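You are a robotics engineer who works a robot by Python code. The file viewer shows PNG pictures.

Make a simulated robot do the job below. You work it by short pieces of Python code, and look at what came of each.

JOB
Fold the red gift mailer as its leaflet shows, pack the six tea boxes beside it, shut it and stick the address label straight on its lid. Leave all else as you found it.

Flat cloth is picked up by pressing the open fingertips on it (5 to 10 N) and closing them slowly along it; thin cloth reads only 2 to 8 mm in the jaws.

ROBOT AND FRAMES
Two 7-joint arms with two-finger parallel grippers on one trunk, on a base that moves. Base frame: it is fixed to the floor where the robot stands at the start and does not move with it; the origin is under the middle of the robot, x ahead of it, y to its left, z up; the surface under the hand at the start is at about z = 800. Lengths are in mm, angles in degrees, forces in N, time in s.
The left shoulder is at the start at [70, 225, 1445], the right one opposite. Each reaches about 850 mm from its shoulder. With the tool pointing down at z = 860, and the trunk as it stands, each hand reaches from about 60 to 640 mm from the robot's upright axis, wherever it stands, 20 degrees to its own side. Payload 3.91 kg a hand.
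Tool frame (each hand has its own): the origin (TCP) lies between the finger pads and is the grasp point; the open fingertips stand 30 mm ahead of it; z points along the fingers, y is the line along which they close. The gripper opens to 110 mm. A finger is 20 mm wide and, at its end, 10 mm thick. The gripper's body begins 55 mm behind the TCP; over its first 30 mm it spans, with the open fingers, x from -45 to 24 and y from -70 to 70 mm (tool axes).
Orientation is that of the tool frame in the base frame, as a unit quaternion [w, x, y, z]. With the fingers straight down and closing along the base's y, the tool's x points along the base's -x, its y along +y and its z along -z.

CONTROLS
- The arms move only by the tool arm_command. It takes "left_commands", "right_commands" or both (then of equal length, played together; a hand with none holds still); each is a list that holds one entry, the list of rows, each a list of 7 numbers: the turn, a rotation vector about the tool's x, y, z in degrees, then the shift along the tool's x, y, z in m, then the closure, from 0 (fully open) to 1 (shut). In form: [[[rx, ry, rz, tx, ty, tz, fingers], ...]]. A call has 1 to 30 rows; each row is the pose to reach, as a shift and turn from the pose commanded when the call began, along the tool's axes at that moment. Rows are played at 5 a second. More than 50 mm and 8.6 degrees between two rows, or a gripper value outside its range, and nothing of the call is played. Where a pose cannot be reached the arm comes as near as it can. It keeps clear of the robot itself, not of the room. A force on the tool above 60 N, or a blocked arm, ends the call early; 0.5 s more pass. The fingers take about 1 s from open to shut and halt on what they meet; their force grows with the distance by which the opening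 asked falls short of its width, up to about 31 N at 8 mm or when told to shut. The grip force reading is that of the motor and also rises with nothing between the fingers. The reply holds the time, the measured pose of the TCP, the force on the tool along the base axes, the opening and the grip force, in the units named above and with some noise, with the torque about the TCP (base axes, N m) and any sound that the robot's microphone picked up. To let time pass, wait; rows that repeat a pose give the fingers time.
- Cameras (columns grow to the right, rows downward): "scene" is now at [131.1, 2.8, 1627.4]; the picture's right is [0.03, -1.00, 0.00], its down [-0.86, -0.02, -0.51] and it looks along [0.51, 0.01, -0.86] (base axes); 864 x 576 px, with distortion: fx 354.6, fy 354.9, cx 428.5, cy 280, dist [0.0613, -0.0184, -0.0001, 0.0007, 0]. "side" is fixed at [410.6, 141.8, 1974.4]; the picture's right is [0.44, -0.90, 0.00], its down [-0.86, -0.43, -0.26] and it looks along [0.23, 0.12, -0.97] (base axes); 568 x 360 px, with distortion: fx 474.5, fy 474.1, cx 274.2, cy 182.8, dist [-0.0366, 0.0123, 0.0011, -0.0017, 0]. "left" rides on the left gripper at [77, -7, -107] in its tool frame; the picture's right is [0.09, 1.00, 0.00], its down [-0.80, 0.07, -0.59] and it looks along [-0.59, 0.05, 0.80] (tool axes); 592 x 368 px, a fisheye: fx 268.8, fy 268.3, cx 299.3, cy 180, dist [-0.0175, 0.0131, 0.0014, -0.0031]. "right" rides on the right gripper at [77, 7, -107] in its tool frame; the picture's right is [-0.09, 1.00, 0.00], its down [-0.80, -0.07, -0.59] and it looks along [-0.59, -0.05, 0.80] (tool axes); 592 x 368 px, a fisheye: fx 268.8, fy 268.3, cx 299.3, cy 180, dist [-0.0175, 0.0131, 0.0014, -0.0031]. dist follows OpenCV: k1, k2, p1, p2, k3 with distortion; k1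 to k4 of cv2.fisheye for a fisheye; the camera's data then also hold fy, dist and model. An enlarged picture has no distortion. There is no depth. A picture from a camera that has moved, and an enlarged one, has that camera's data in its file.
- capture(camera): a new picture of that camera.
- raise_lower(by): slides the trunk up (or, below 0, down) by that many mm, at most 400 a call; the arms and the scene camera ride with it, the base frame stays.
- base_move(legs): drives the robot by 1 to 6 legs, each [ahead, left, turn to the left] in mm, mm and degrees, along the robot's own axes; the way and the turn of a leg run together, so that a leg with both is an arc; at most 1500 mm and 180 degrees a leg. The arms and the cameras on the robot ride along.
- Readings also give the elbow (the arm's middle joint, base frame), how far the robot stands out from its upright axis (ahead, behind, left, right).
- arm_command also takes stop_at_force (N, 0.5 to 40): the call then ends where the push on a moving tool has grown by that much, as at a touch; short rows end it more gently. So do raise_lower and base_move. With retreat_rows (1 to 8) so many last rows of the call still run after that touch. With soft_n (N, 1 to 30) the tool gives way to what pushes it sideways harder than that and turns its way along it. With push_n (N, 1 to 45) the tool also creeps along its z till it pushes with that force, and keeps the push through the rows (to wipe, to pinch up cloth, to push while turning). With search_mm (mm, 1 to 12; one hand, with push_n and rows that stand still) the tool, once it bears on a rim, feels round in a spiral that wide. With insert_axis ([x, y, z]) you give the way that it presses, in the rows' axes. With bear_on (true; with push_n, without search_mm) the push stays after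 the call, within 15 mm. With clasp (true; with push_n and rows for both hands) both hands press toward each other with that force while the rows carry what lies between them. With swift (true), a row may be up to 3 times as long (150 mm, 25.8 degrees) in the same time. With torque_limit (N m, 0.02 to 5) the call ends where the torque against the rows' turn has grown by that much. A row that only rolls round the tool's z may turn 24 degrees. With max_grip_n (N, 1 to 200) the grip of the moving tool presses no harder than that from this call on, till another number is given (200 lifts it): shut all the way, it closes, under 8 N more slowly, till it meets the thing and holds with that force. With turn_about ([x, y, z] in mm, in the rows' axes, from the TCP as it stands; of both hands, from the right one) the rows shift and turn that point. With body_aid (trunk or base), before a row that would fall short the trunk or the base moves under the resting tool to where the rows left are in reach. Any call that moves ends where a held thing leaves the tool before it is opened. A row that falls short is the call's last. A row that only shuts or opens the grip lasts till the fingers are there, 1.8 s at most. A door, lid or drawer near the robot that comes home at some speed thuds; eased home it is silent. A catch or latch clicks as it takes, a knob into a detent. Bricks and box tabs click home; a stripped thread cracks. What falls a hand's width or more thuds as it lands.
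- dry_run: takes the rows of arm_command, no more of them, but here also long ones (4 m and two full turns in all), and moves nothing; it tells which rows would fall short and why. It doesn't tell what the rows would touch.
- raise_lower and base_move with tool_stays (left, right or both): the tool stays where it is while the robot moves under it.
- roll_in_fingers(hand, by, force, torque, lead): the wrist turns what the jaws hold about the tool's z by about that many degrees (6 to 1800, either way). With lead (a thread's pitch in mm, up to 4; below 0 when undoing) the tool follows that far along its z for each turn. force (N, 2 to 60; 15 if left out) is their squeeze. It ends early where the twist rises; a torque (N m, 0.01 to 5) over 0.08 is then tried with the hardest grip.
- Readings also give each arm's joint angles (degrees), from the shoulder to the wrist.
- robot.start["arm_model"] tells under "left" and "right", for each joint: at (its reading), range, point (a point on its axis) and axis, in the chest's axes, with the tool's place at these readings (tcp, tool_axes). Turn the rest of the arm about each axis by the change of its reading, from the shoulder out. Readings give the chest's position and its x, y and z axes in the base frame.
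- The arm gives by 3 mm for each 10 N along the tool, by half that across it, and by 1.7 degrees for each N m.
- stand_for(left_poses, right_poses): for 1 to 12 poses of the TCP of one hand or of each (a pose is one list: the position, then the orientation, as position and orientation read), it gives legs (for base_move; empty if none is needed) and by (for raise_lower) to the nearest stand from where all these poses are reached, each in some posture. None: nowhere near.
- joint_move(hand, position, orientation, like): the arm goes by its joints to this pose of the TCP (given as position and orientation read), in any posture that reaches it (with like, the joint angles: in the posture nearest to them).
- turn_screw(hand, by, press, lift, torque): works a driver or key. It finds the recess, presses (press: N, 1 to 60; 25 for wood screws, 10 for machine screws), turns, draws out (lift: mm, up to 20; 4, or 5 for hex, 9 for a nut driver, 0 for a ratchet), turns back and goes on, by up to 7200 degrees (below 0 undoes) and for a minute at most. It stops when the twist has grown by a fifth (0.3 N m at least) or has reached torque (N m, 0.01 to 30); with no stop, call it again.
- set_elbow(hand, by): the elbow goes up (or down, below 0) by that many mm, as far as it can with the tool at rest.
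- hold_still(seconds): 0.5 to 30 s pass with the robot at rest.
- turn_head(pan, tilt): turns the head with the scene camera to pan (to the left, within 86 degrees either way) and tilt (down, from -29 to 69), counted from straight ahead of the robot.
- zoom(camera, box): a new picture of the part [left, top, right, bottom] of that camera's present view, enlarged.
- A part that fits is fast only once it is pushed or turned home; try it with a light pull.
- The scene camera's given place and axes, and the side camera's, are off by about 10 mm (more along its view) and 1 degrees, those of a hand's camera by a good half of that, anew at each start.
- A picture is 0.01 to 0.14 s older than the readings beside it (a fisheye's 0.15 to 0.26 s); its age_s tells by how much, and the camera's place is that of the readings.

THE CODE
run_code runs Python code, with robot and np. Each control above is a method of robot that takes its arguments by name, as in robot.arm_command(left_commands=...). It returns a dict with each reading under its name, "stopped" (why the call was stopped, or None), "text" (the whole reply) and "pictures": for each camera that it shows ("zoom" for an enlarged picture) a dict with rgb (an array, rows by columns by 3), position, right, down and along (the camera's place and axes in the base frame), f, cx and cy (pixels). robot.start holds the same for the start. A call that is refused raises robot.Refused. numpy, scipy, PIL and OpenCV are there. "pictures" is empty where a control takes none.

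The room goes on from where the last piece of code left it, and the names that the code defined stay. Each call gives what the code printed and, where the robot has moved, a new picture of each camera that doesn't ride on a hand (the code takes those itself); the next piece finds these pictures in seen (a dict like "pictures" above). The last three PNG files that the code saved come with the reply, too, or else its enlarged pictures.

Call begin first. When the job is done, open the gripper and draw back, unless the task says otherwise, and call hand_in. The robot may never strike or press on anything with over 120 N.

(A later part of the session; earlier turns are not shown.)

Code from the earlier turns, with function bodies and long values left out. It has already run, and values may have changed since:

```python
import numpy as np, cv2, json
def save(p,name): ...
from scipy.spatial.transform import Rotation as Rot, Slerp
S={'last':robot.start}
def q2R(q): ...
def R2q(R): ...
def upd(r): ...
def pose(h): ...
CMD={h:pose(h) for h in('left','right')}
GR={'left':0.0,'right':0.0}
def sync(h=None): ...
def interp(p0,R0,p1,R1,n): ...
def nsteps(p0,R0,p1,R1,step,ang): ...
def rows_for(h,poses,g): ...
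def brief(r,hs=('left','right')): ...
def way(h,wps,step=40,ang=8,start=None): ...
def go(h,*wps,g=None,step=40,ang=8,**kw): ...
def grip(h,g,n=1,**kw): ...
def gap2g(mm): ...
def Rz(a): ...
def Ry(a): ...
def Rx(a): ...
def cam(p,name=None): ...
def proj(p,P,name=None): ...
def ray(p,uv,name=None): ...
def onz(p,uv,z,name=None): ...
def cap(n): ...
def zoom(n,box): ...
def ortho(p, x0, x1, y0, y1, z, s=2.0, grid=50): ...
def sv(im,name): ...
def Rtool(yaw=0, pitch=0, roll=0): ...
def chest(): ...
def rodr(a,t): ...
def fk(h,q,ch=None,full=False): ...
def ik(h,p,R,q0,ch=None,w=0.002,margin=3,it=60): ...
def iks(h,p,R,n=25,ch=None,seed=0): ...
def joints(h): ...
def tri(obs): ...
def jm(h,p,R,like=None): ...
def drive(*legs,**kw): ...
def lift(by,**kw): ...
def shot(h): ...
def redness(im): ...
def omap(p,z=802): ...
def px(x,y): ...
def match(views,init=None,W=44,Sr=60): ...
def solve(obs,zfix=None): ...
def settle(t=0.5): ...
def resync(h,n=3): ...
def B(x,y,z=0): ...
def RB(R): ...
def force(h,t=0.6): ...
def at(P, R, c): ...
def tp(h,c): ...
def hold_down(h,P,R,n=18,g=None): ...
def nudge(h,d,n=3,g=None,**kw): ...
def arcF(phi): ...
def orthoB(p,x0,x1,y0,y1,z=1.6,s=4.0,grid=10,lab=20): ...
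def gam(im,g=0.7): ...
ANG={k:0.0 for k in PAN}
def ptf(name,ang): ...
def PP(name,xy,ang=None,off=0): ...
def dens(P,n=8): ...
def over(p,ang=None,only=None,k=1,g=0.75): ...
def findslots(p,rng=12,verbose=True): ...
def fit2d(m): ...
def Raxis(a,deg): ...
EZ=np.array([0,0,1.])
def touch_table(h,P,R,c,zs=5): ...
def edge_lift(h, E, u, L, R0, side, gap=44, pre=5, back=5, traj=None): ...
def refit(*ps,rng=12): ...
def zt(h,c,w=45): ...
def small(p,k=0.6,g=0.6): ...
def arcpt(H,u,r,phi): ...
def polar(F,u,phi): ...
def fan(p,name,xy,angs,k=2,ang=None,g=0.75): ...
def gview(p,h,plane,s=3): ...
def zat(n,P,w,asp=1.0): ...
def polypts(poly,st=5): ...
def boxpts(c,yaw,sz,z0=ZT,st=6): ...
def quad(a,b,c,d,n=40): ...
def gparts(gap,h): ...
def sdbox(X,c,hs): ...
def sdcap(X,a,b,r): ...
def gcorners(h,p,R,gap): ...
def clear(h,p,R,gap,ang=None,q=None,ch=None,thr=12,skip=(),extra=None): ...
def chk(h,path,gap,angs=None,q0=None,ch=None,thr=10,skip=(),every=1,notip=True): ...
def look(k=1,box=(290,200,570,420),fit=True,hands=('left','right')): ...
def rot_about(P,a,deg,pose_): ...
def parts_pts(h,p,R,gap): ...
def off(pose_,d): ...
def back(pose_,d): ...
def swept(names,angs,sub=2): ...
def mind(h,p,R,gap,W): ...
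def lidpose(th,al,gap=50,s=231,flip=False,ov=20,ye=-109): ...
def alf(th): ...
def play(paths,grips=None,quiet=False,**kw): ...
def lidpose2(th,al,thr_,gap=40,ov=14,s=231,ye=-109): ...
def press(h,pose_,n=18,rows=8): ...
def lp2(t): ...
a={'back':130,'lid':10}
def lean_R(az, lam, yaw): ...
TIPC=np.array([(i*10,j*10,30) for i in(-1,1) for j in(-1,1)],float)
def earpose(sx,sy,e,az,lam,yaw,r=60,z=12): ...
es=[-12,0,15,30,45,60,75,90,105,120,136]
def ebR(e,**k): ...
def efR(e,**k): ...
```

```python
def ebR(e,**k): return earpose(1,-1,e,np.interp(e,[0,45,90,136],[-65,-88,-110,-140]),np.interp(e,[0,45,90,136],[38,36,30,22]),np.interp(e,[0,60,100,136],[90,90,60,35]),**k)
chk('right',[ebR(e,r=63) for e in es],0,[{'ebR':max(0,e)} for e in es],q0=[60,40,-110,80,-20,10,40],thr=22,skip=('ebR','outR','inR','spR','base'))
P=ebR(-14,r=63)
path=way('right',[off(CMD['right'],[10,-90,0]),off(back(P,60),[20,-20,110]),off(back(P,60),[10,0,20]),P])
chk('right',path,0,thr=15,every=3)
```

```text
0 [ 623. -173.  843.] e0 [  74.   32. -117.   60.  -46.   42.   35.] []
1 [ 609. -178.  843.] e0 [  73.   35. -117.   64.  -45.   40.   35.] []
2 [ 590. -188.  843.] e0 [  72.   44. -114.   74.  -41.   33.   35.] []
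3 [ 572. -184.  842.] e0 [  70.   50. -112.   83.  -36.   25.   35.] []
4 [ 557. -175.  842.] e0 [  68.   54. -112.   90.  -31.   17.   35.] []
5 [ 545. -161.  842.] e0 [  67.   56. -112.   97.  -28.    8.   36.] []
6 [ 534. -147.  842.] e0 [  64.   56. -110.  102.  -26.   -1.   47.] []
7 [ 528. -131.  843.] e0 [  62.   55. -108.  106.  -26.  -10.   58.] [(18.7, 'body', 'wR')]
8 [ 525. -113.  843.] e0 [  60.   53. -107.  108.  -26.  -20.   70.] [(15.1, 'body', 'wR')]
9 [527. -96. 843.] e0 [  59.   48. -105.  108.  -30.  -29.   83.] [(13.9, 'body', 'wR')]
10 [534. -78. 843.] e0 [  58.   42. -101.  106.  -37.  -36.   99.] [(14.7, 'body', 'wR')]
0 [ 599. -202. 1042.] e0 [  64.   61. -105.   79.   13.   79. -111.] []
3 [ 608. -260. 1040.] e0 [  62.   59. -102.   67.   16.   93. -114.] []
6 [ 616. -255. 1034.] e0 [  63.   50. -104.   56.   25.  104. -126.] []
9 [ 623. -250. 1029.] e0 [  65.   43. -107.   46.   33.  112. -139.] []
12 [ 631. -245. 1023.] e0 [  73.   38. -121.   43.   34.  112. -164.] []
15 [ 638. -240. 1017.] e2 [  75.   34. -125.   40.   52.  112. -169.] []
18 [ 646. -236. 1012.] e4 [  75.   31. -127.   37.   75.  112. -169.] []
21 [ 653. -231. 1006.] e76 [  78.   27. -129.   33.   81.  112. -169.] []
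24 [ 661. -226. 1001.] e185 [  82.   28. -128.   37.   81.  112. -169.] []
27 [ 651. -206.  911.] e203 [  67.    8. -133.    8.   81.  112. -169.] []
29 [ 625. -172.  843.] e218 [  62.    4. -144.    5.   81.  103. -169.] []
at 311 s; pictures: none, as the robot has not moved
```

```python
def jpath(h,target,like=None,step=40,ang=8,start=None,q0=None):
    q0=joints(h) if q0 is None else q0; q1,e=ik(h,target[0],target[1],q0 if like is None else like); assert e<2,('ik',e,q1)
    s=start or CMD[h]; P0,R0=fk(h,q0); dp=s[0]-P0; dR=Rot.from_matrix(s[1]@R0.T).as_rotvec()
    n=2
    while True:
        out=[]
        for t in np.linspace(0,1,n+1)[1:]:
            P,R=fk(h,q0+(q1-q0)*t); out.append((s[0]+(target[0]-s[0])*t,Rot.from_rotvec(dR*(1-t)).as_matrix()@R))
        U,_,Vt=np.linalg.svd(target[1]); out[-1]=(np.array(target[0],float),target[1])
        out=[(p,Rot.from_matrix(R).as_matrix()) for p,R in out]
        if all(nsteps(*a,*b,step,ang)==1 for a,b in zip([s]+out[:-1],out)): return out
        n+=1
def worst(h,path,gap,ang=None,skip=(),thr=15,extra=None):
    q=joints(h); w=[]; emax=0
    for p,R in path:
        q,e=ik(h,p,R,q); emax=max(emax,e); w+=clear(h,p,R,gap,ang,q,None,thr,skip,extra)
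    d={}
    for a,b,c in sorted(w): d.setdefault((b,c),a)
    return [(v,)+k for k,v in d.items()],emax
def safe(h,path,g=None,ang=None,skip=(),tol=6,**kw):
    gp=max(110*(1-GR[h]),110*(1-(GR[h] if g is None else g))) if g is not None else 110*(1-GR[h])
    w,e=worst(h,path[1::2]+path[-1:],gp,ang,skip,tol)
    if w or e>6: raise Exception('unsafe %s ik %.0f'%(w[:6],e))
    return play({h:path},{h:g} if g is not None else None,**kw)
safe('right',way('right',[off(CMD['right'],[10,-70,0])]),g=1.0)
T1=off(back(P,60),[20,-10,100])
safe('right',jpath('right',T1,[74,45,-115,70,-46,35,35])); print(joints('right'))
resync('right',2)
safe('right',way('right',[off(back(P,50),[5,0,15]),P],step=20))
ims=[small(cap('right'),1,0.75)]
def sweep(h,f,es,pics=(),n=3,step=8,lim=6):
    ims=[]
    for e in es:
        path=way(h,[f(e)],step=step,ang=5); r=play({h:path+[path[-1]]*n},quiet=True); F=np.array(r[h+'_mean force']); o='left' if h=='right' else 'right'
        print(e,F,r[h+'_position'],'other',r[o+'_ft_force'])
        if e in pics: ims.append(small(cap(h),1,0.75))
        if np.linalg.norm(F)>lim: print('force limit'); break
    return ims
def mosaic(ims,w=2):
    ims=list(ims)+[np.zeros_like(ims[0])]*((-len(ims))%w); return np.vstack([np.hstack(ims[i:i+w]) for i in range(0,len(ims),w)])
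ims+=sweep('right',lambda e:ebR(e,r=63),[0,10,20,32,45,60,75,90],pics=(20,45,90))
sv(mosaic(ims),'b.png'); sv(over(zoom('scene',[400,220,620,420]),{'ebR':90}),'a.png')
```

```text
t=311.7 | R p=[606.4, -243.0, 1042.4] F=[0.6, 0.2, 0.4] gap=0.0 gf=24.2
t=317.5 | R p=[661.6, -216.2, 990.9] F=[-1.4, -0.1, -1.0] gap=0.0 gf=24.2
[  85.7   40.  -106.1   63.2  -72.1   43.5   23.9]
t=321.3 | R p=[624.3, -174.5, 843.6] F=[0.3, 0.1, 1.0] gap=0.0 gf=23.9
0 [-0.1  0.4  0. ] [611.1, -178.9, 843.7] other [-3.6, 4.3, 26.5]
10 [ 0.7 -0.1  0. ] [596.2, -188.9, 843.2] other [-5.1, 4.9, 26.4]
20 [1.4 0.5 0.6] [584.0, -189.2, 843.9] other [-4.5, 3.7, 26.3]
32 [ 3.6 -4.   4.7] [572.5, -187.8, 844.9] other [-4.3, 4.5, 26.7]
force limit
at 326 s; pictures: scene, side, b.png, a.png
```

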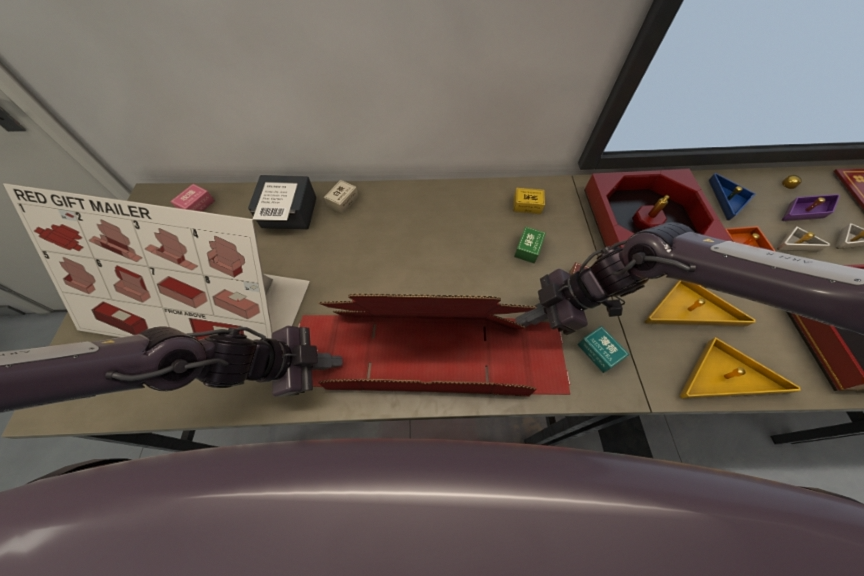

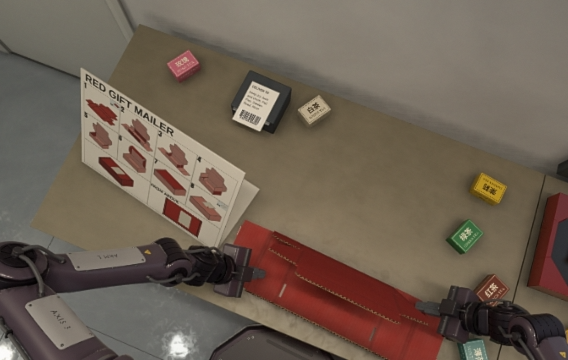

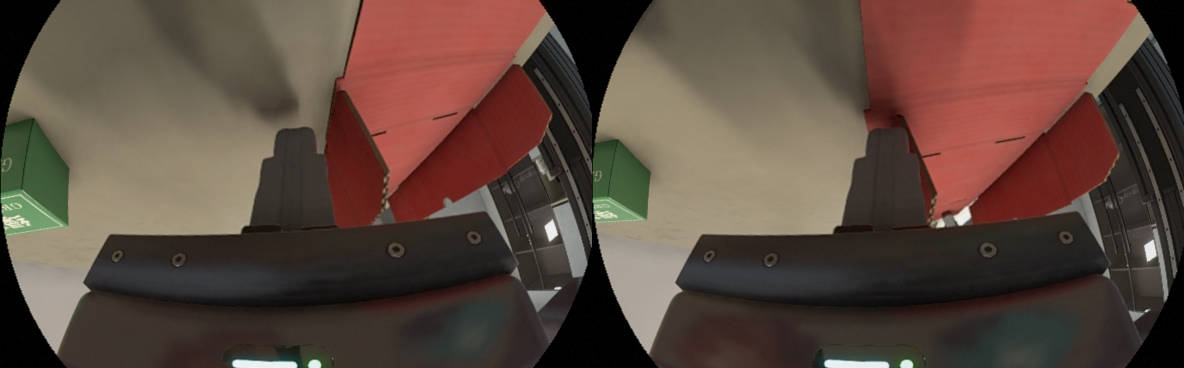

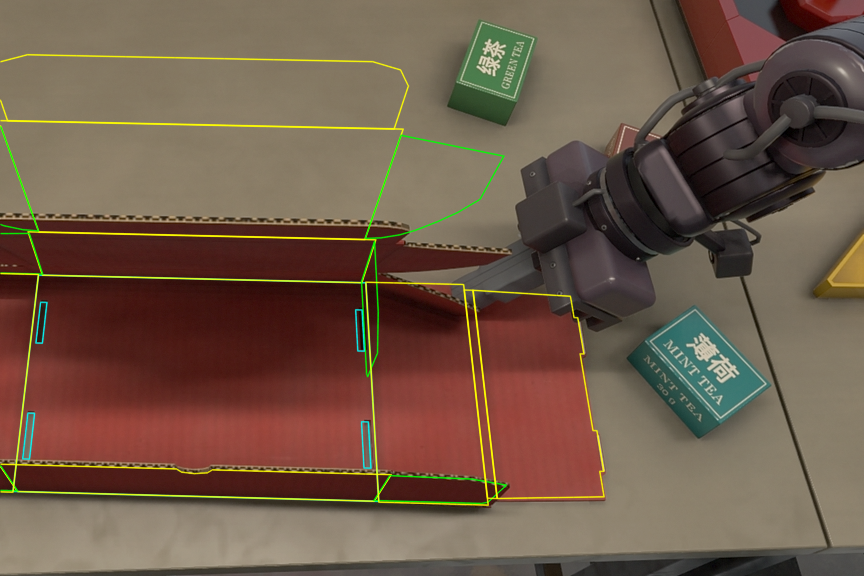

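```python
play({'right':[ebR(e,r=63) for e in (28,24,20,16,12,8,4,0,-5,-10,-14,-14)]})
go('right',off(back(P,50),[5,0,15]),quiet=True)
sv(over(zoom('scene',[270,150,620,420])),'a.png'); sv(np.vstack([over(cap(h),k=1.5) for h in('left','right')]),'b.png')
def fork(sx,sy,e,lam,r=48,z=30,lag=0,gap=5,flip=False,e_or=None):
    # tool axis in ear plane, wrist leaning toward ear tip by lam; tip centre at radius r, height z
    def dn(e):
        t=np.radians(e); return np.array([-sx*np.sin(t),sy*np.cos(t),0]),np.array([sx*np.cos(t),sy*np.sin(t),0])
    d,n=dn(e); d2,n2=dn(e-lag); l=np.radians(lam)
    zt=-EZ*np.cos(l)-d2*np.sin(l); xt=(d2*np.cos(l)-EZ*np.sin(l))*(-1 if flip else 1); R=np.array([xt,np.cross(zt,xt),zt]).T
    Pc=np.array([sx*80,sy*119.5,z])+d*r
    side=np.sign(R[:,1]@n2)
    if gap>6:
        C=np.array([(i*10,side*gap/2,30) for i in(-1,1)])@R.T; cc=C.mean(0)
        p=Pc-cc; p=p+n*(1.5-((p+C-Pc)@n).min())
    else: p=Pc-R@[0,0,30]
    return (B(*p),RB(R))
es=[0,15,30,45,60,75,90,105,120,136]
def fb(e): 
    return fork(1,-1,e,np.interp(e,[0,45,90,136],[38,36,24,15]),lag=np.interp(e,[0,95,136],[0,0,25]),gap=5 if e<=95 else 30)
chk('right',[fb(e) for e in es],10,[{'ebR':e} for e in es],q0=[74,35,-117,64,-45,40,35],thr=18,skip=('ebR',))
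```

```text
t=328.6 | R p=[624.2, -173.5, 843.6] F=[-0.1, 0.1, -0.3] gap=0.0 gf=24.3
0 [ 590. -170.  853.] e0 [  68.   51. -110.   85.  -31.   21.   35.] [(15.8, 'bump', 'wR')]
1 [ 573. -168.  853.] e0 [  63.   58. -106.   96.  -24.    8.   46.] [(15.2, 'bump', 'wR')]
2 [ 557. -161.  854.] e0 [  58.   61. -104.  104.  -17.   -6.   57.] []
3 [ 544. -150.  854.] e0 [  53.   61. -104.  110.  -11.  -21.   67.] []
4 [ 535. -136.  855.] e0 [  51.   57. -102.  114.  -14.  -38.   82.] []
5 [ 530. -120.  856.] e0 [ 48.  50. -95. 113. -27. -51. 104.] []
6 [ 530. -104.  857.] e0 [ 41.  41. -82. 109. -50. -60. 130.] []
7 [535. -77. 857.] e0 [ 36.  30. -72. 102. -69. -65. 146.] []
8 [541. -66. 858.] e0 [ 34.  24. -65.  96. -79. -66. 155.] [(0.5, 'j5', 'flap'), (9.8, 'fore', 'flap'), (15.5, 'bump', 'lid')]
9 [551. -56. 858.] e2 [ 45.  21. -75.  90. -81. -56. 169.] [(-23.2, 'j5', 'flap'), (-11.8, 'fore', 'flap'), (1.3, 'bump', 'lid'), (4.7, 'body', 'lid')]
at 329 s; pictures: scene, side, a.png, b.png
```

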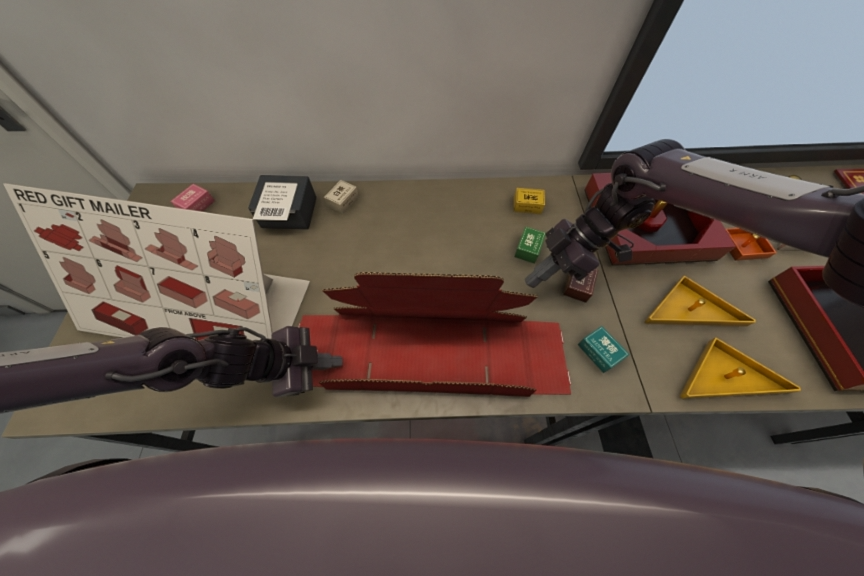

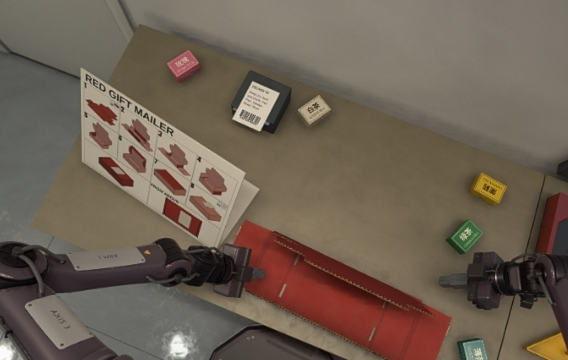

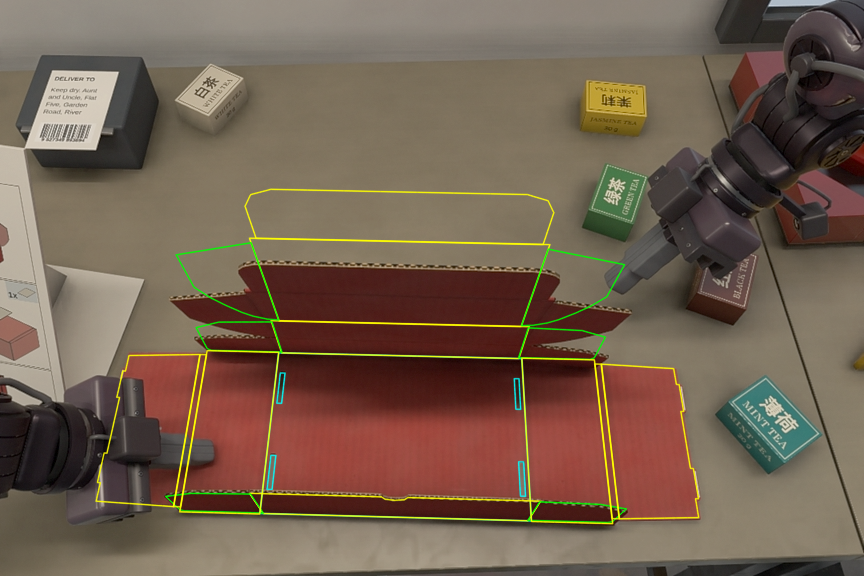

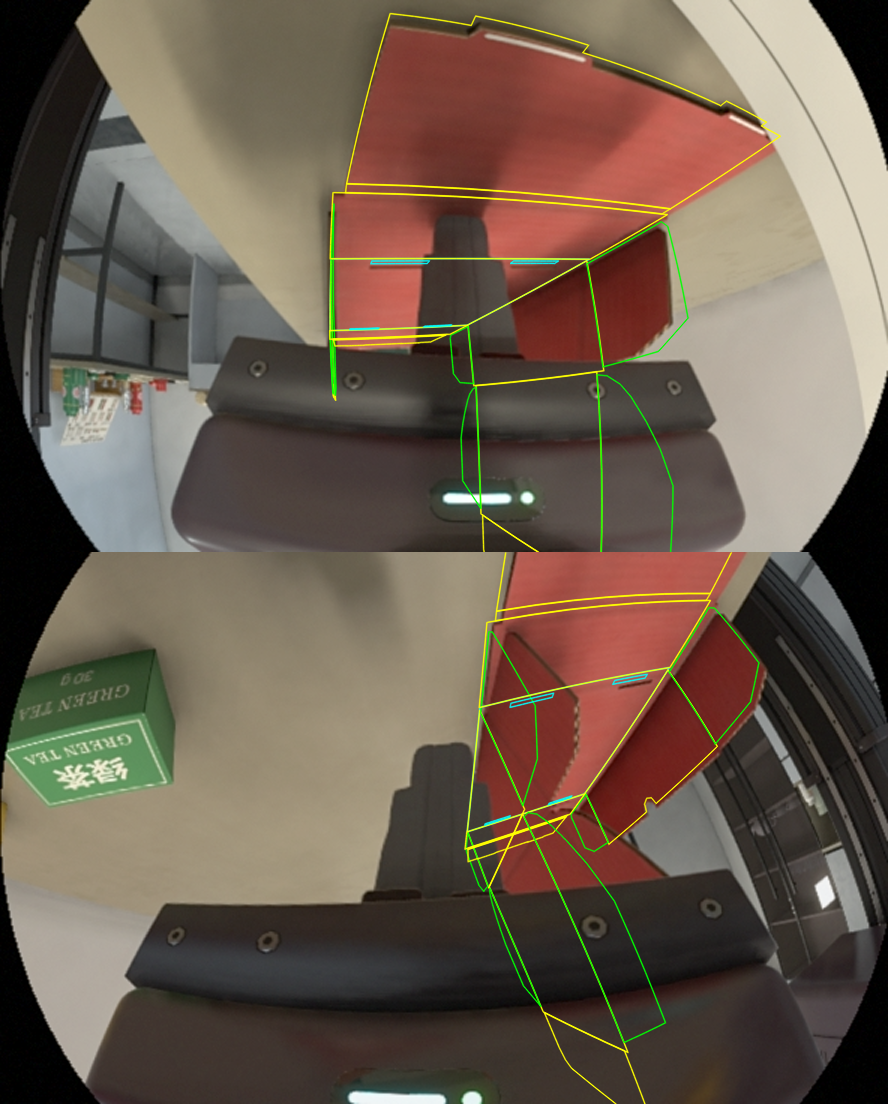

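```python
ANG.update(back=103,ebR=9,lid=4)
def fb(e): return fork(1,-1,e,np.interp(e,[0,45,90,136],[38,36,24,15]))
P=off(fb(12),[-6,0,0])
safe('right',way('right',[off(back(P,75),[15,0,0]),back(P,70)],step=20),g=gap2g(32))
resync('right',2)
sv(over(cap('right'),k=1.5),'b.png')
print(clear('right',*P,32,thr=10))
go('right',back(P,70),P,step=8)
ims=[small(cap('right'),1,0.75)]
grip('right',gap2g(5),3)
ims+=sweep('right',fb,[12,20,30,42,55,70,85],pics=(12,42,85),lim=8)
sv(mosaic(ims),'b.png'); sv(over(zoom('scene',[400,220,620,420]),{'ebR':85,'back':90}),'a.png')
```

```text
t=330.9 | R p=[562.7, -211.1, 909.5] F=[0.0, -0.3, 0.5] gap=32.1 gf=0.1
[(8.6, 'bump', 'wR')]
t=334.2 | R p=[569.1, -168.6, 853.2] F=[0.4, 1.1, -0.2] gap=32.1 gf=0.1
t=335.6 | R p=[569.6, -168.4, 854.0] F=[1.2, 1.2, 1.1] gap=4.7 gf=1.1
12 [-1.1 -1.   0.7] [575.4, -170.0, 854.8] other [-4.0, 3.9, 28.2]
20 [-0.8 -2.  -0.4] [566.1, -167.6, 854.2] other [-3.8, 3.7, 27.9]
30 [-1.1 -2.1  0. ] [557.0, -161.4, 852.7] other [-4.5, 3.0, 28.2]
42 [-0.9 -1.  -0.4] [545.7, -154.2, 854.4] other [-3.9, 3.8, 28.2]
55 [ 0.5 -1.1 -0.3] [538.0, -139.4, 854.2] other [-4.2, 3.6, 29.0]
70 [ 0.1 -1.1 -0.3] [530.5, -125.0, 855.2] other [-3.6, 4.1, 28.8]
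85 [ 0.6 -1.  -0.3] [528.4, -110.2, 856.6] other [-3.6, 4.0, 27.7]
at 345 s; pictures: scene, side, b.png, a.png
```

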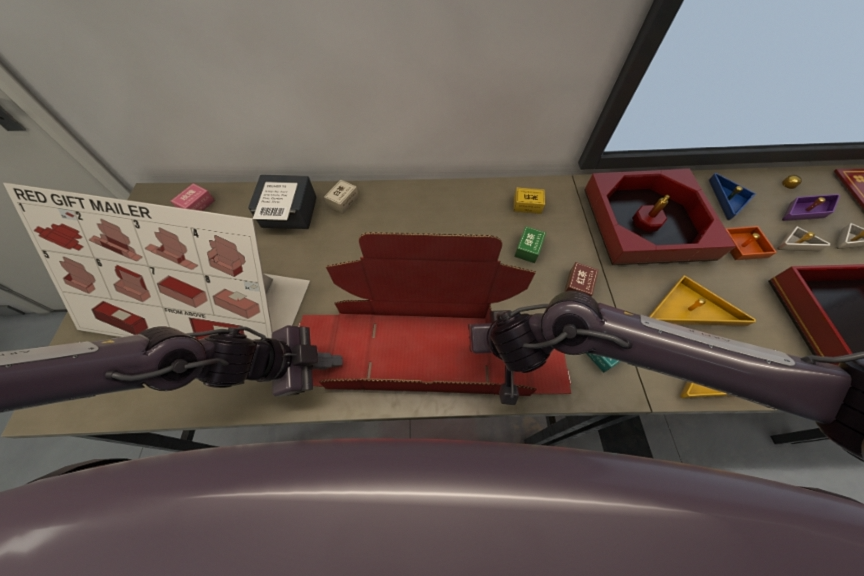

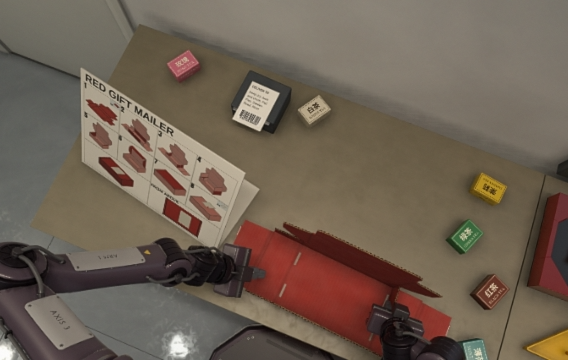

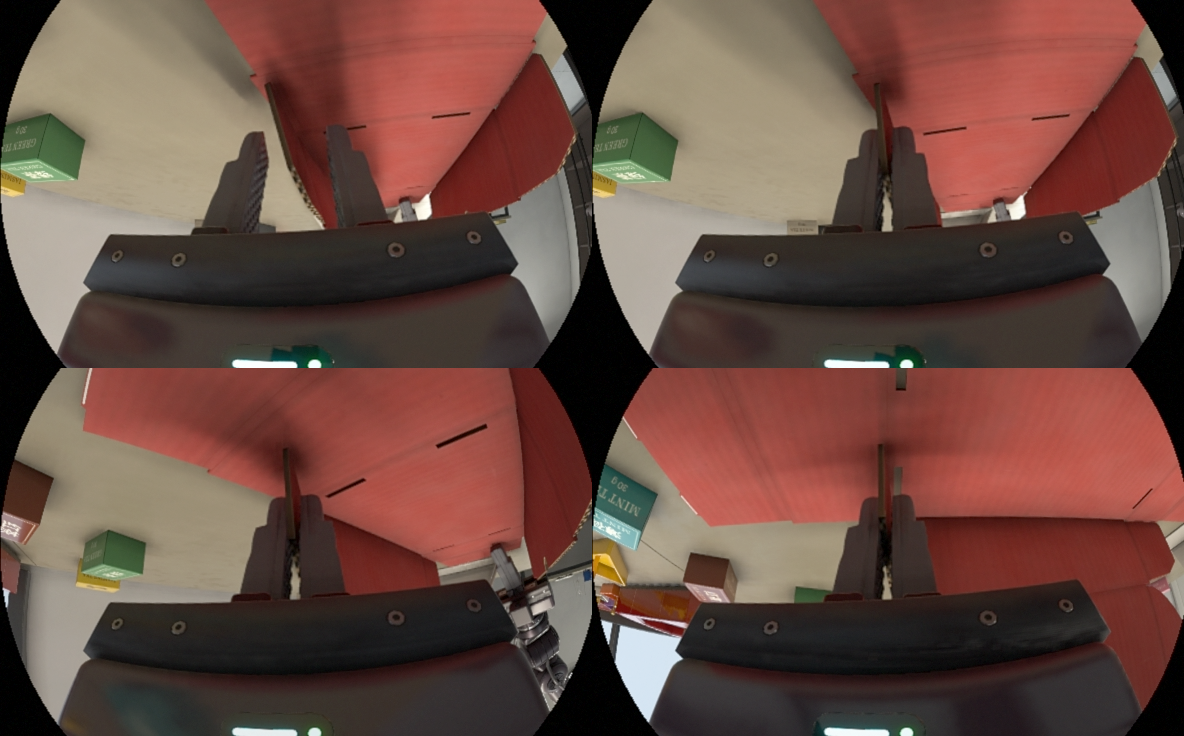

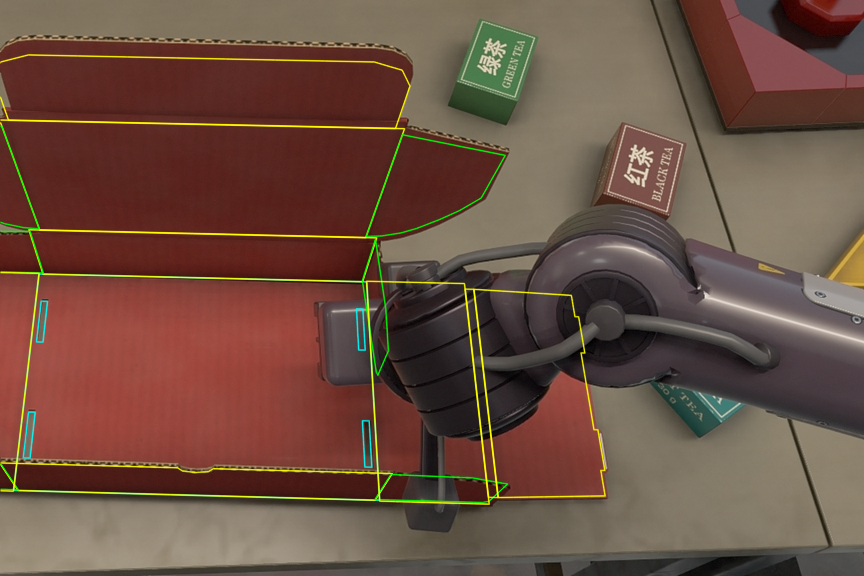

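```python
ANG.update(back=90,lid=2,ebR=85)
def fb2(e): return fork(1,-1,e,25,r=52,lag=max(0,(e-85)*0.8),gap=44)
es=[85,95,105,115,125,135]
chk('right',[fb2(e) for e in es],44,[{'ebR':e} for e in es],thr=14)
go('right',fb2(85),g=gap2g(44),step=4,quiet=True); grip('right',gap2g(44),3,quiet=True)
ims=sweep('right',fb2,[95,105,115,125,131,136],pics=(115,136),lim=5)
sv(over(cap('right'),{'ebR':136},k=1.5),'a.png')
play({'right':[fb2(e) for e in (130,122,114,106,98,90,85)]+[off(fb2(85),[0,-10,0])]*3})
sv(fan(cap('right'),'ebR',[(90,-194.5),(130,-194.5)],range(70,125,5),k=2),'b.png')
```

```text
0 [524. -89. 857.] e0 [ 35.  41. -78. 111. -44. -62. 117.] [(1.5, 'fing-', 'ebR')]
1 [524. -81. 857.] e0 [ 34.  39. -76. 109. -46. -64. 120.] [(3.4, 'fing-', 'ebR')]
2 [526. -73. 857.] e0 [ 33.  37. -74. 108. -49. -67. 122.] [(5.1, 'fing-', 'ebR')]
3 [528. -64. 857.] e0 [ 32.  34. -72. 107. -51. -69. 124.] [(6.6, 'fing-', 'ebR')]
4 [532. -57. 857.] e0 [ 31.  31. -70. 105. -52. -71. 125.] [(8.0, 'fing-', 'ebR')]
5 [537. -49. 857.] e0 [ 30.  29. -68. 103. -54. -72. 127.] [(9.3, 'fing-', 'ebR')]
95 [ 0.5 -1.2  0.6] [522.6, -80.7, 857.1] other [-3.7, 3.6, 28.3]
105 [ 0.3 -1.1 -0.1] [525.3, -73.4, 855.3] other [-4.2, 3.4, 29.0]
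115 [ 0.3 -1.  -0.1] [527.5, -64.4, 857.2] other [-4.1, 2.9, 28.3]
125 [-0.3 -1.5 -0. ] [529.6, -56.5, 856.2] other [-3.8, 3.0, 28.2]
131 [-0.5 -1.9  0.7] [533.8, -52.6, 856.7] other [-4.1, 2.3, 28.6]
136 [-0.3 -1.4  0.4] [536.0, -49.9, 855.6] other [-3.7, 3.9, 28.1]
t=355.0 | R p=[523.0, -99.1, 857.7] F=[0.0, 0.3, -0.6] gap=44.2 gf=0.1
at 355 s; pictures: scene, side, a.png, b.png
```

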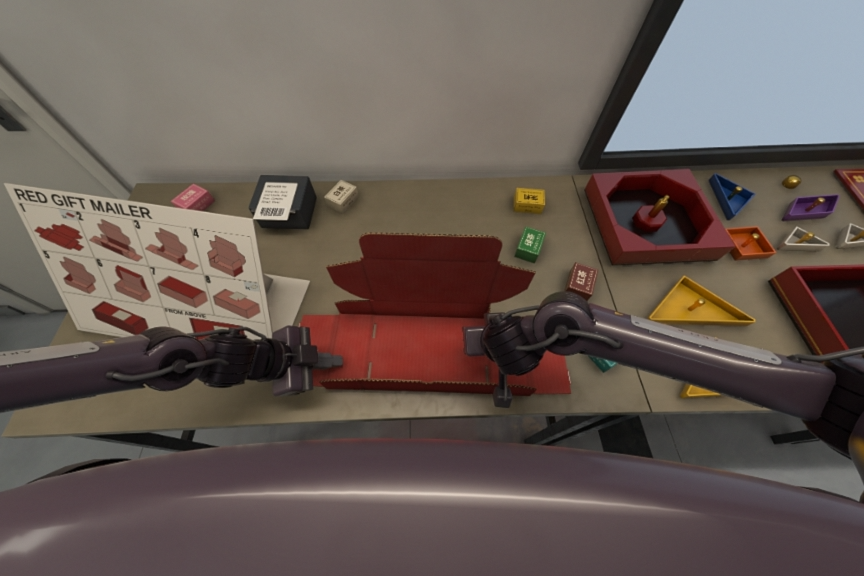

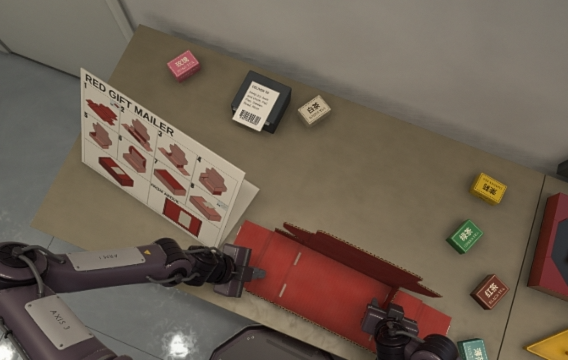

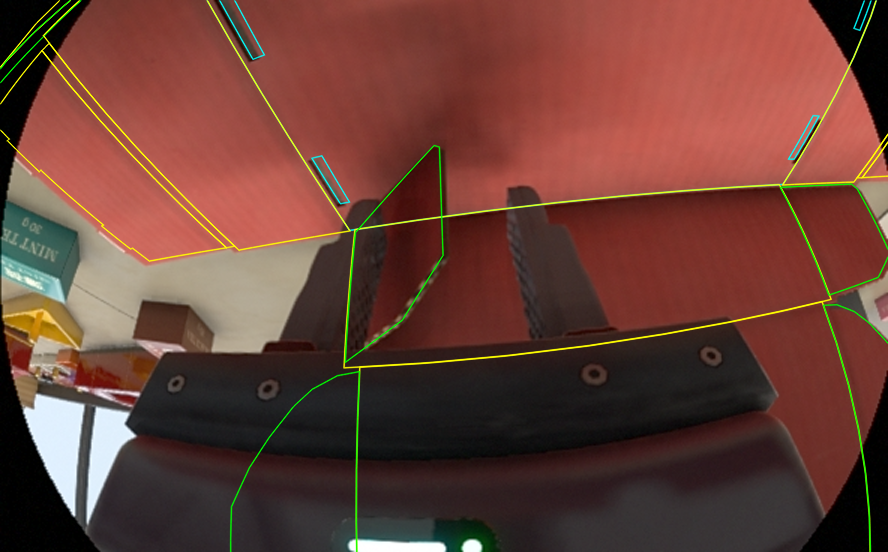

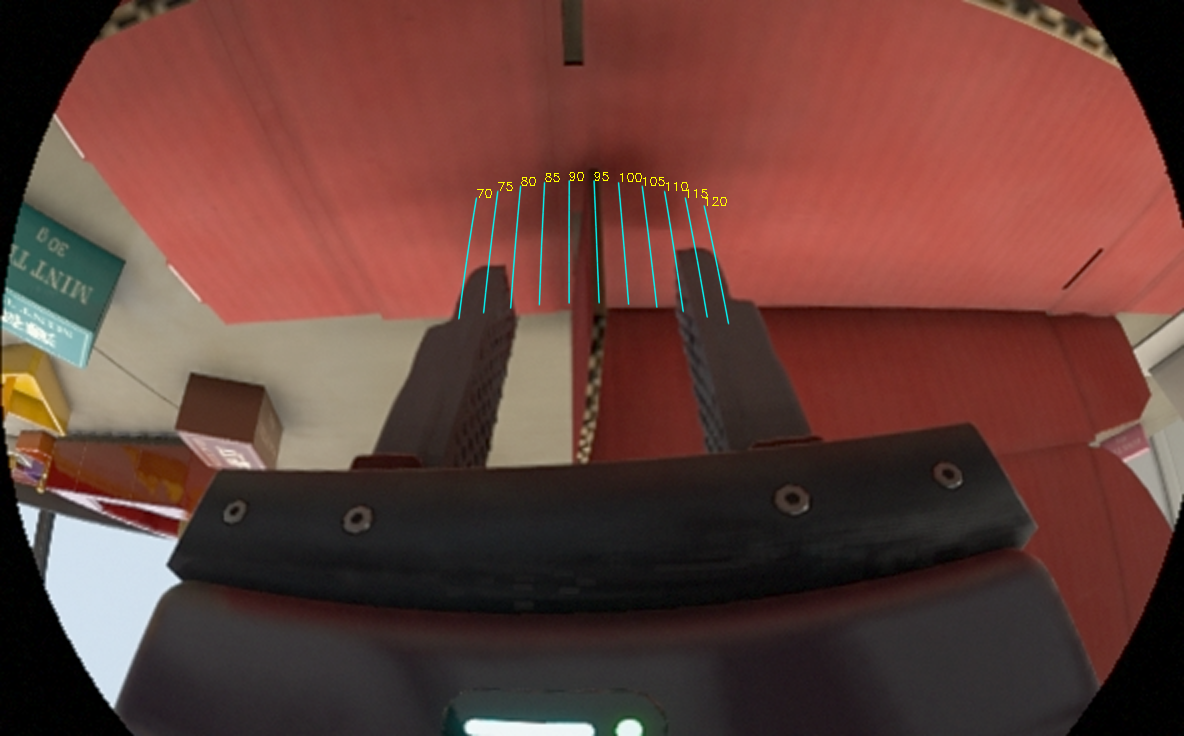

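```python
ANG.update(ebR=95)
go('right',off(CMD['right'],[-15,0,75]),quiet=True)
def ff(e): return fork(-1,-1,e,np.interp(e,[0,90],[0,-15]),r=50)
def ff2(e): return fork(-1,-1,e,-15,r=50,lag=max(0,(e-85)*0.8),gap=44)
chk('right',[ff(e) for e in(0,30,60,85)],5,[{'efR':e} for e in(0,30,60,85)],q0=[60,50,-110,110,-40,-20,60],thr=14,skip=('efR',))
chk('right',[ff2(e) for e in(85,110,136)],44,[{'efR':e} for e in(85,110,136)],q0=[60,50,-110,110,-40,-20,-30],thr=14)
safe('right',jpath('right',off(ff(0),[0,0,70]),[60,50,-110,110,-40,-20,60]),g=gap2g(30))
resync('right',2)
go('right',off(ff(0),[0,0,70]),ff(0),step=12)
ims=[small(cap('right'),1,0.75)]
grip('right',gap2g(5),3)
ims+=sweep('right',ff,[0,12,25,40,55,70,85],pics=(0,40,85),lim=8)
sv(mosaic(ims),'b.png')
```

```text
0 [ 430. -154.  860.] e0 [  68.   44. -111.  117.  -63.  -30.   68.] []
1 [ 454. -145.  859.] e0 [  73.   36. -114.  113.  -67.  -29.   45.] []
2 [ 469. -127.  859.] e0 [  76.   30. -119.  112.  -64.  -34.   20.] []
3 [ 473. -108.  859.] e0 [  78.   28. -124.  114.  -56.  -39.   -4.] []
0 [474. -87. 858.] e0 [  65.   30. -108.  112.  -66.  -46.   -8.] [(1.4, 'fing+', 'efR')]
1 [471. -70. 858.] e0 [  65.   28. -108.  111.  -66.  -46.  -12.] [(-1.7, 'fing+', 'efR')]
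2 [460. -53. 858.] e0 [  65.   25. -109.  111.  -65.  -46.  -14.] [(-4.1, 'fing+', 'efR'), (12.3, 'fing-', 'front')]
t=359.1 | R p=[430.0, -154.6, 930.1] F=[-0.1, -0.4, -0.1] gap=30.2 gf=0.0
t=361.8 | R p=[429.5, -155.0, 860.3] F=[0.5, -1.0, 0.4] gap=30.2 gf=0.0
t=363.0 | R p=[429.4, -155.0, 860.2] F=[0.3, 0.3, 0.3] gap=4.4 gf=0.1
0 [ 0.1  0.  -0.1] [429.5, -155.0, 860.3] other [-3.8, 1.6, 27.3]
12 [-0.9 -0.4  0. ] [440.8, -153.1, 860.2] other [-3.8, 2.3, 28.4]
25 [-1.1  0.  -0.2] [449.0, -147.3, 860.3] other [-4.4, 2.8, 28.2]
40 [-0.9 -0.1 -0.3] [459.0, -138.5, 859.1] other [-3.2, 2.3, 28.1]
55 [-0.2 -0.5 -0.4] [467.3, -129.7, 858.1] other [-4.5, 3.0, 28.0]
70 [-0.5 -1.1  0.1] [470.8, -118.4, 858.2] other [-4.5, 2.1, 27.7]
85 [-0.1 -1.1  0. ] [472.0, -107.9, 859.7] other [-2.8, 3.2, 27.7]
at 373 s; pictures: scene, side, b.png
```

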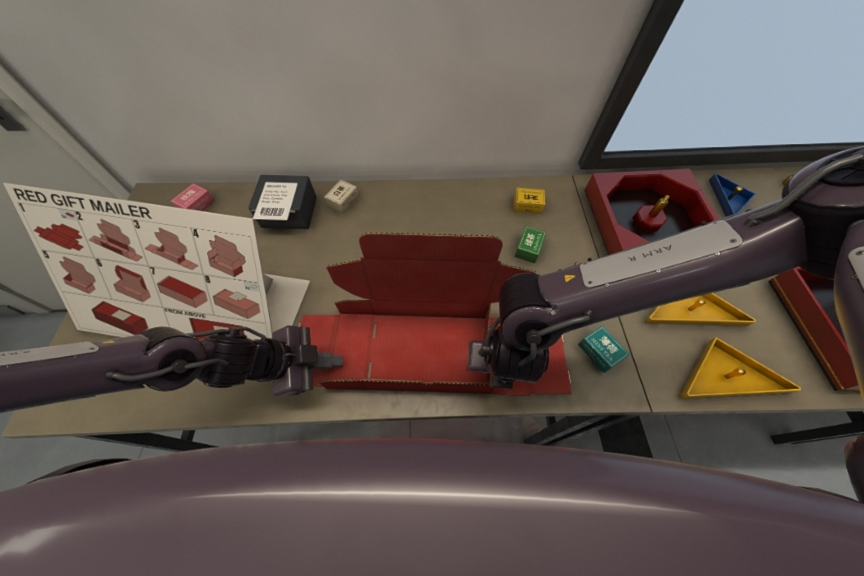

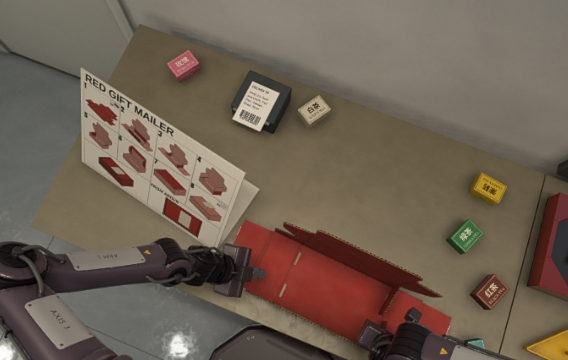

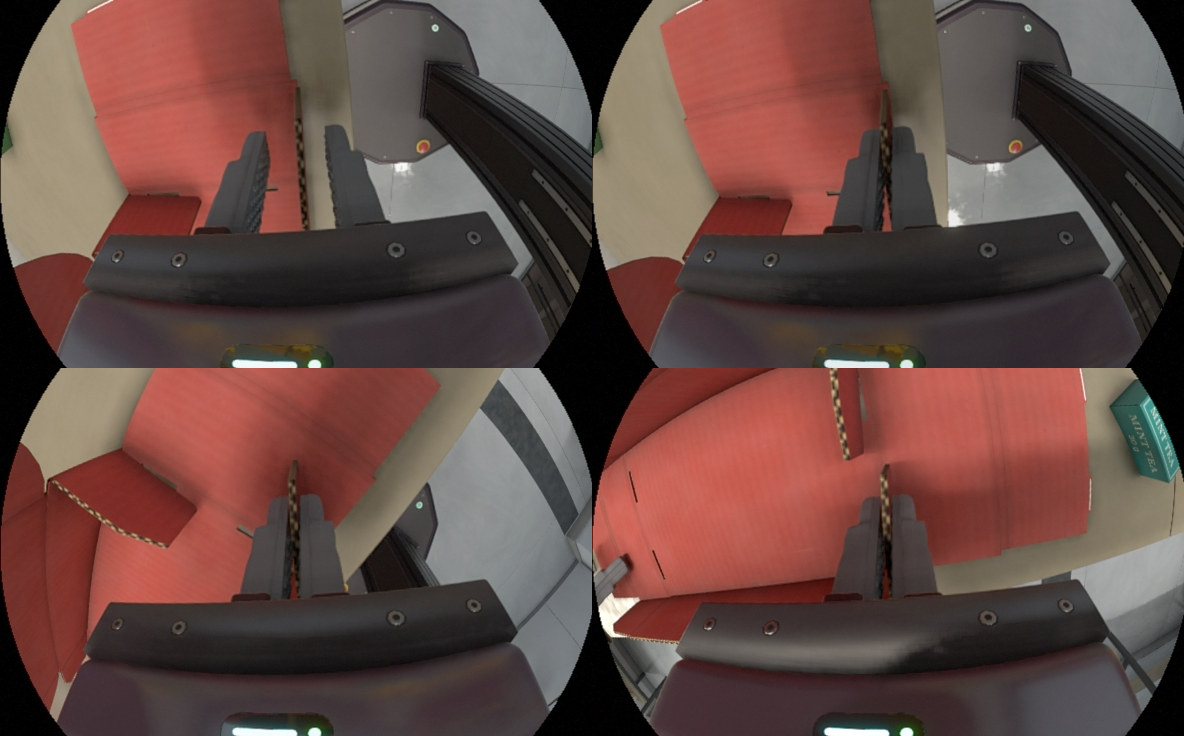

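```python
def ff2(e): return fork(-1,-1,e,np.interp(e,[85,105],[-12,0]),r=50,lag=max(0,(e-85)*0.7),gap=44)
es=[85,95,105,120,136]
chk('right',[ff2(e) for e in es],44,[{'efR':e} for e in es],thr=14)
go('right',ff2(85),g=gap2g(44),step=4,quiet=True); grip('right',gap2g(44),3,quiet=True)
ims=sweep('right',ff2,[95,105,115,125,131,136],lim=5)
sv(over(cap('right'),{'efR':136},k=1.5),'a.png')
play({'right':[ff2(e) for e in (130,122,114,106,98,90,85)]+[off(ff2(85),[0,-10,0])]*3})
sv(fan(cap('right'),'efR',[(-134,-194.5),(-147,-170)],range(70,125,5),k=2),'b.png')
```

```text
0 [475. -88. 859.] e0 [  80.   23. -124.  112.  -57.  -34.   -1.] [(1.4, 'fing+', 'efR')]
1 [478. -80. 859.] e0 [  80.   23. -122.  109.  -57.  -25.   -6.] [(1.1, 'fing+', 'efR')]
2 [479. -73. 860.] e0 [  81.   22. -121.  105.  -58.  -17.  -10.] [(1.4, 'fing+', 'efR'), (3.3, 'cam', 'lid'), (3.8, 'cam', 'wR')]
3 [474. -62. 860.] e0 [  81.   20. -121.  105.  -59.  -17.  -13.] [(1.5, 'fing+', 'efR'), (6.8, 'cam', 'lid')]
4 [466. -52. 860.] e0 [  81.   17. -121.  105.  -59.  -17.  -15.] [(1.7, 'fing+', 'efR'), (13.9, 'cam', 'lid')]
95 [-0.8 -1.2 -0.2] [476.0, -79.5, 860.4] other [-3.4, 2.2, 27.8]
105 [-0.4 -1.3 -0.4] [478.6, -72.3, 861.3] other [-3.8, 2.8, 28.7]
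115 [-0.1 -0.9 -0.2] [474.1, -65.5, 860.3] other [-2.5, 1.4, 29.4]
125 [-0.3 -1.3  0.3] [470.7, -58.0, 859.2] other [-3.8, 2.0, 29.4]
131 [ 0.8 -1.2  0.4] [468.5, -54.5, 859.0] other [-2.4, 2.0, 28.7]
136 [ 0.5 -1.6 -0.1] [465.5, -51.6, 860.0] other [-3.2, 2.3, 28.5]
t=382.9 | R p=[474.5, -96.0, 859.5] F=[-0.5, 1.2, 0.3] gap=44.3 gf=0.0
at 383 s; pictures: scene, side, a.png, b.png
```

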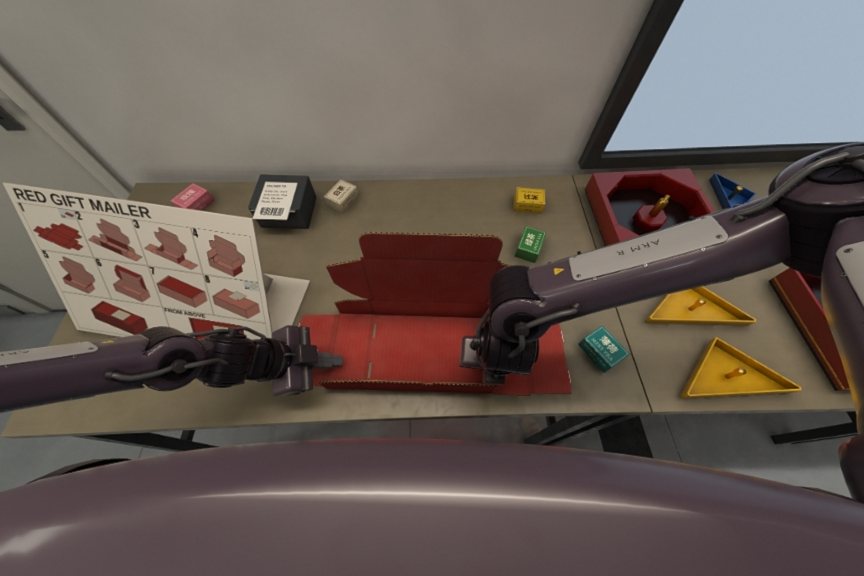

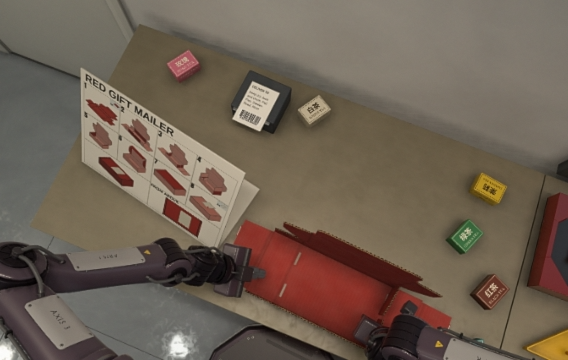

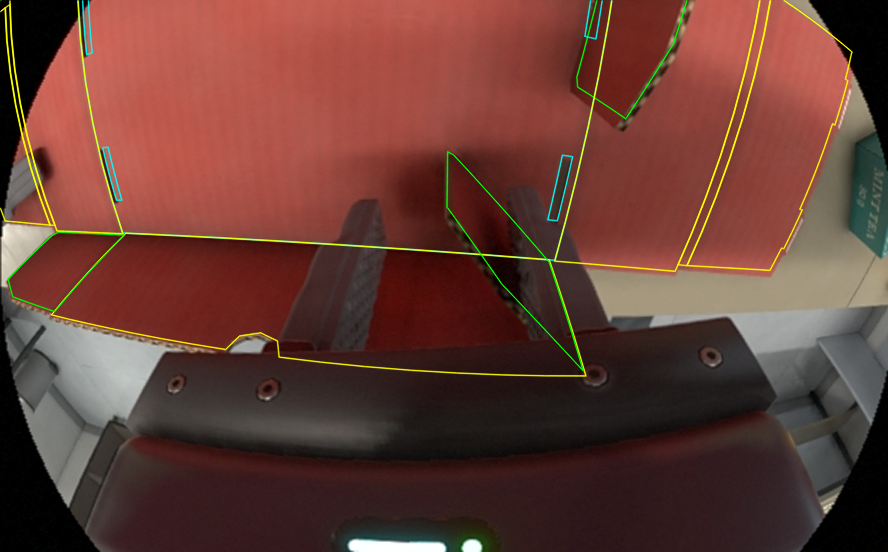

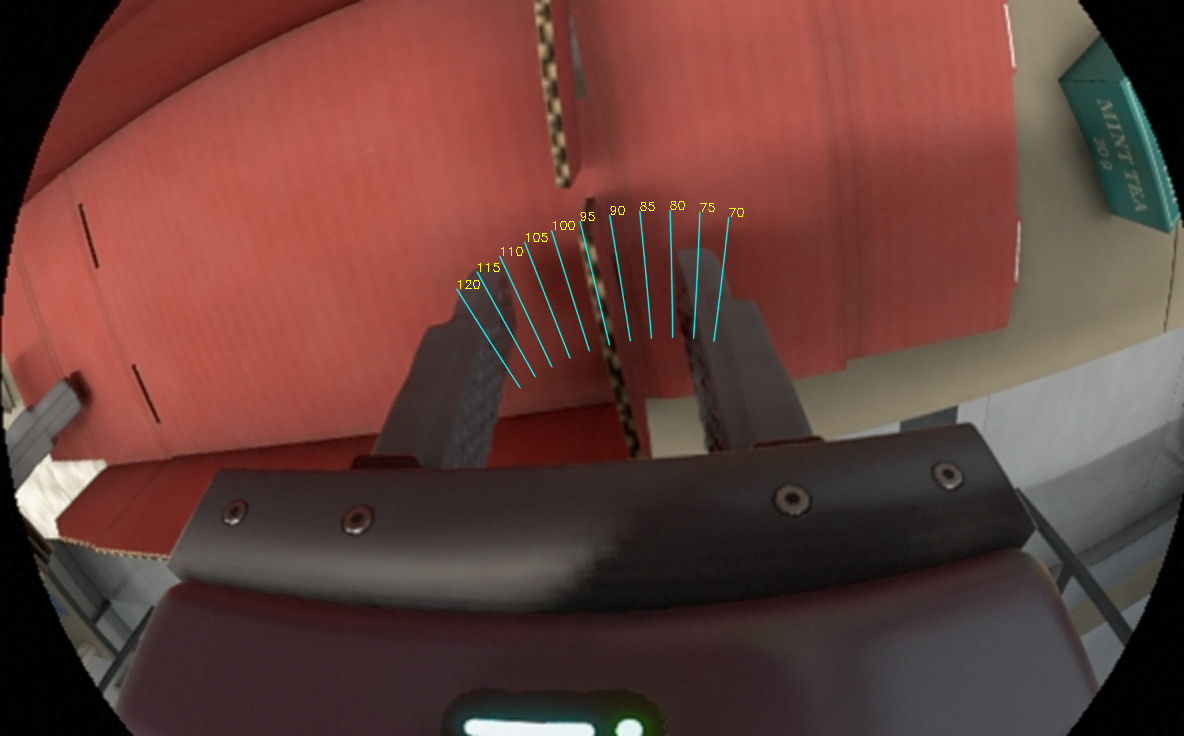

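```python
ANG.update(efR=95,ebR=95,front=88.5,back=90.5,lid=2)
go('right',off(CMD['right'],[-15,0,70]),quiet=True)
sync('left'); safe('left',way('left',[off(CMD['left'],[0,0,25]),off(CMD['left'],[-40,30,150])],step=25),tol=-3)
look(box=(270,150,620,420))
def pinch_front(h,y,z=42):
    return at(B(-80.3,y,z),RB(Rtool(90 if h=='right' else -90)),[0,0,30])
P=pinch_front('right',-35)
safe('right',jpath('right',off(P,[0,0,60]),[65,30,-110,110,-60,-30,70]),g=gap2g(30))
resync('right',2); go('right',off(P,[0,0,60]),P,step=12)
sv(over(cap('right'),k=1.5),'b.png')
```

```text
t=386.0 | L p=[433.1, 238.4, 971.5] F=[-0.2, 0.0, 0.0] gap=0.0 gf=23.5
box [509.1  15.5] 0.04 n 6 res 2.6
t=389.4 | R p=[428.2, -18.8, 931.4] F=[0.2, -1.5, -0.9] gap=29.9 gf=0.1
t=392.1 | R p=[427.2, -19.3, 872.2] F=[0.4, 0.1, 0.1] gap=29.9 gf=0.0
at 392 s; pictures: scene, side, a.png, b.png
```

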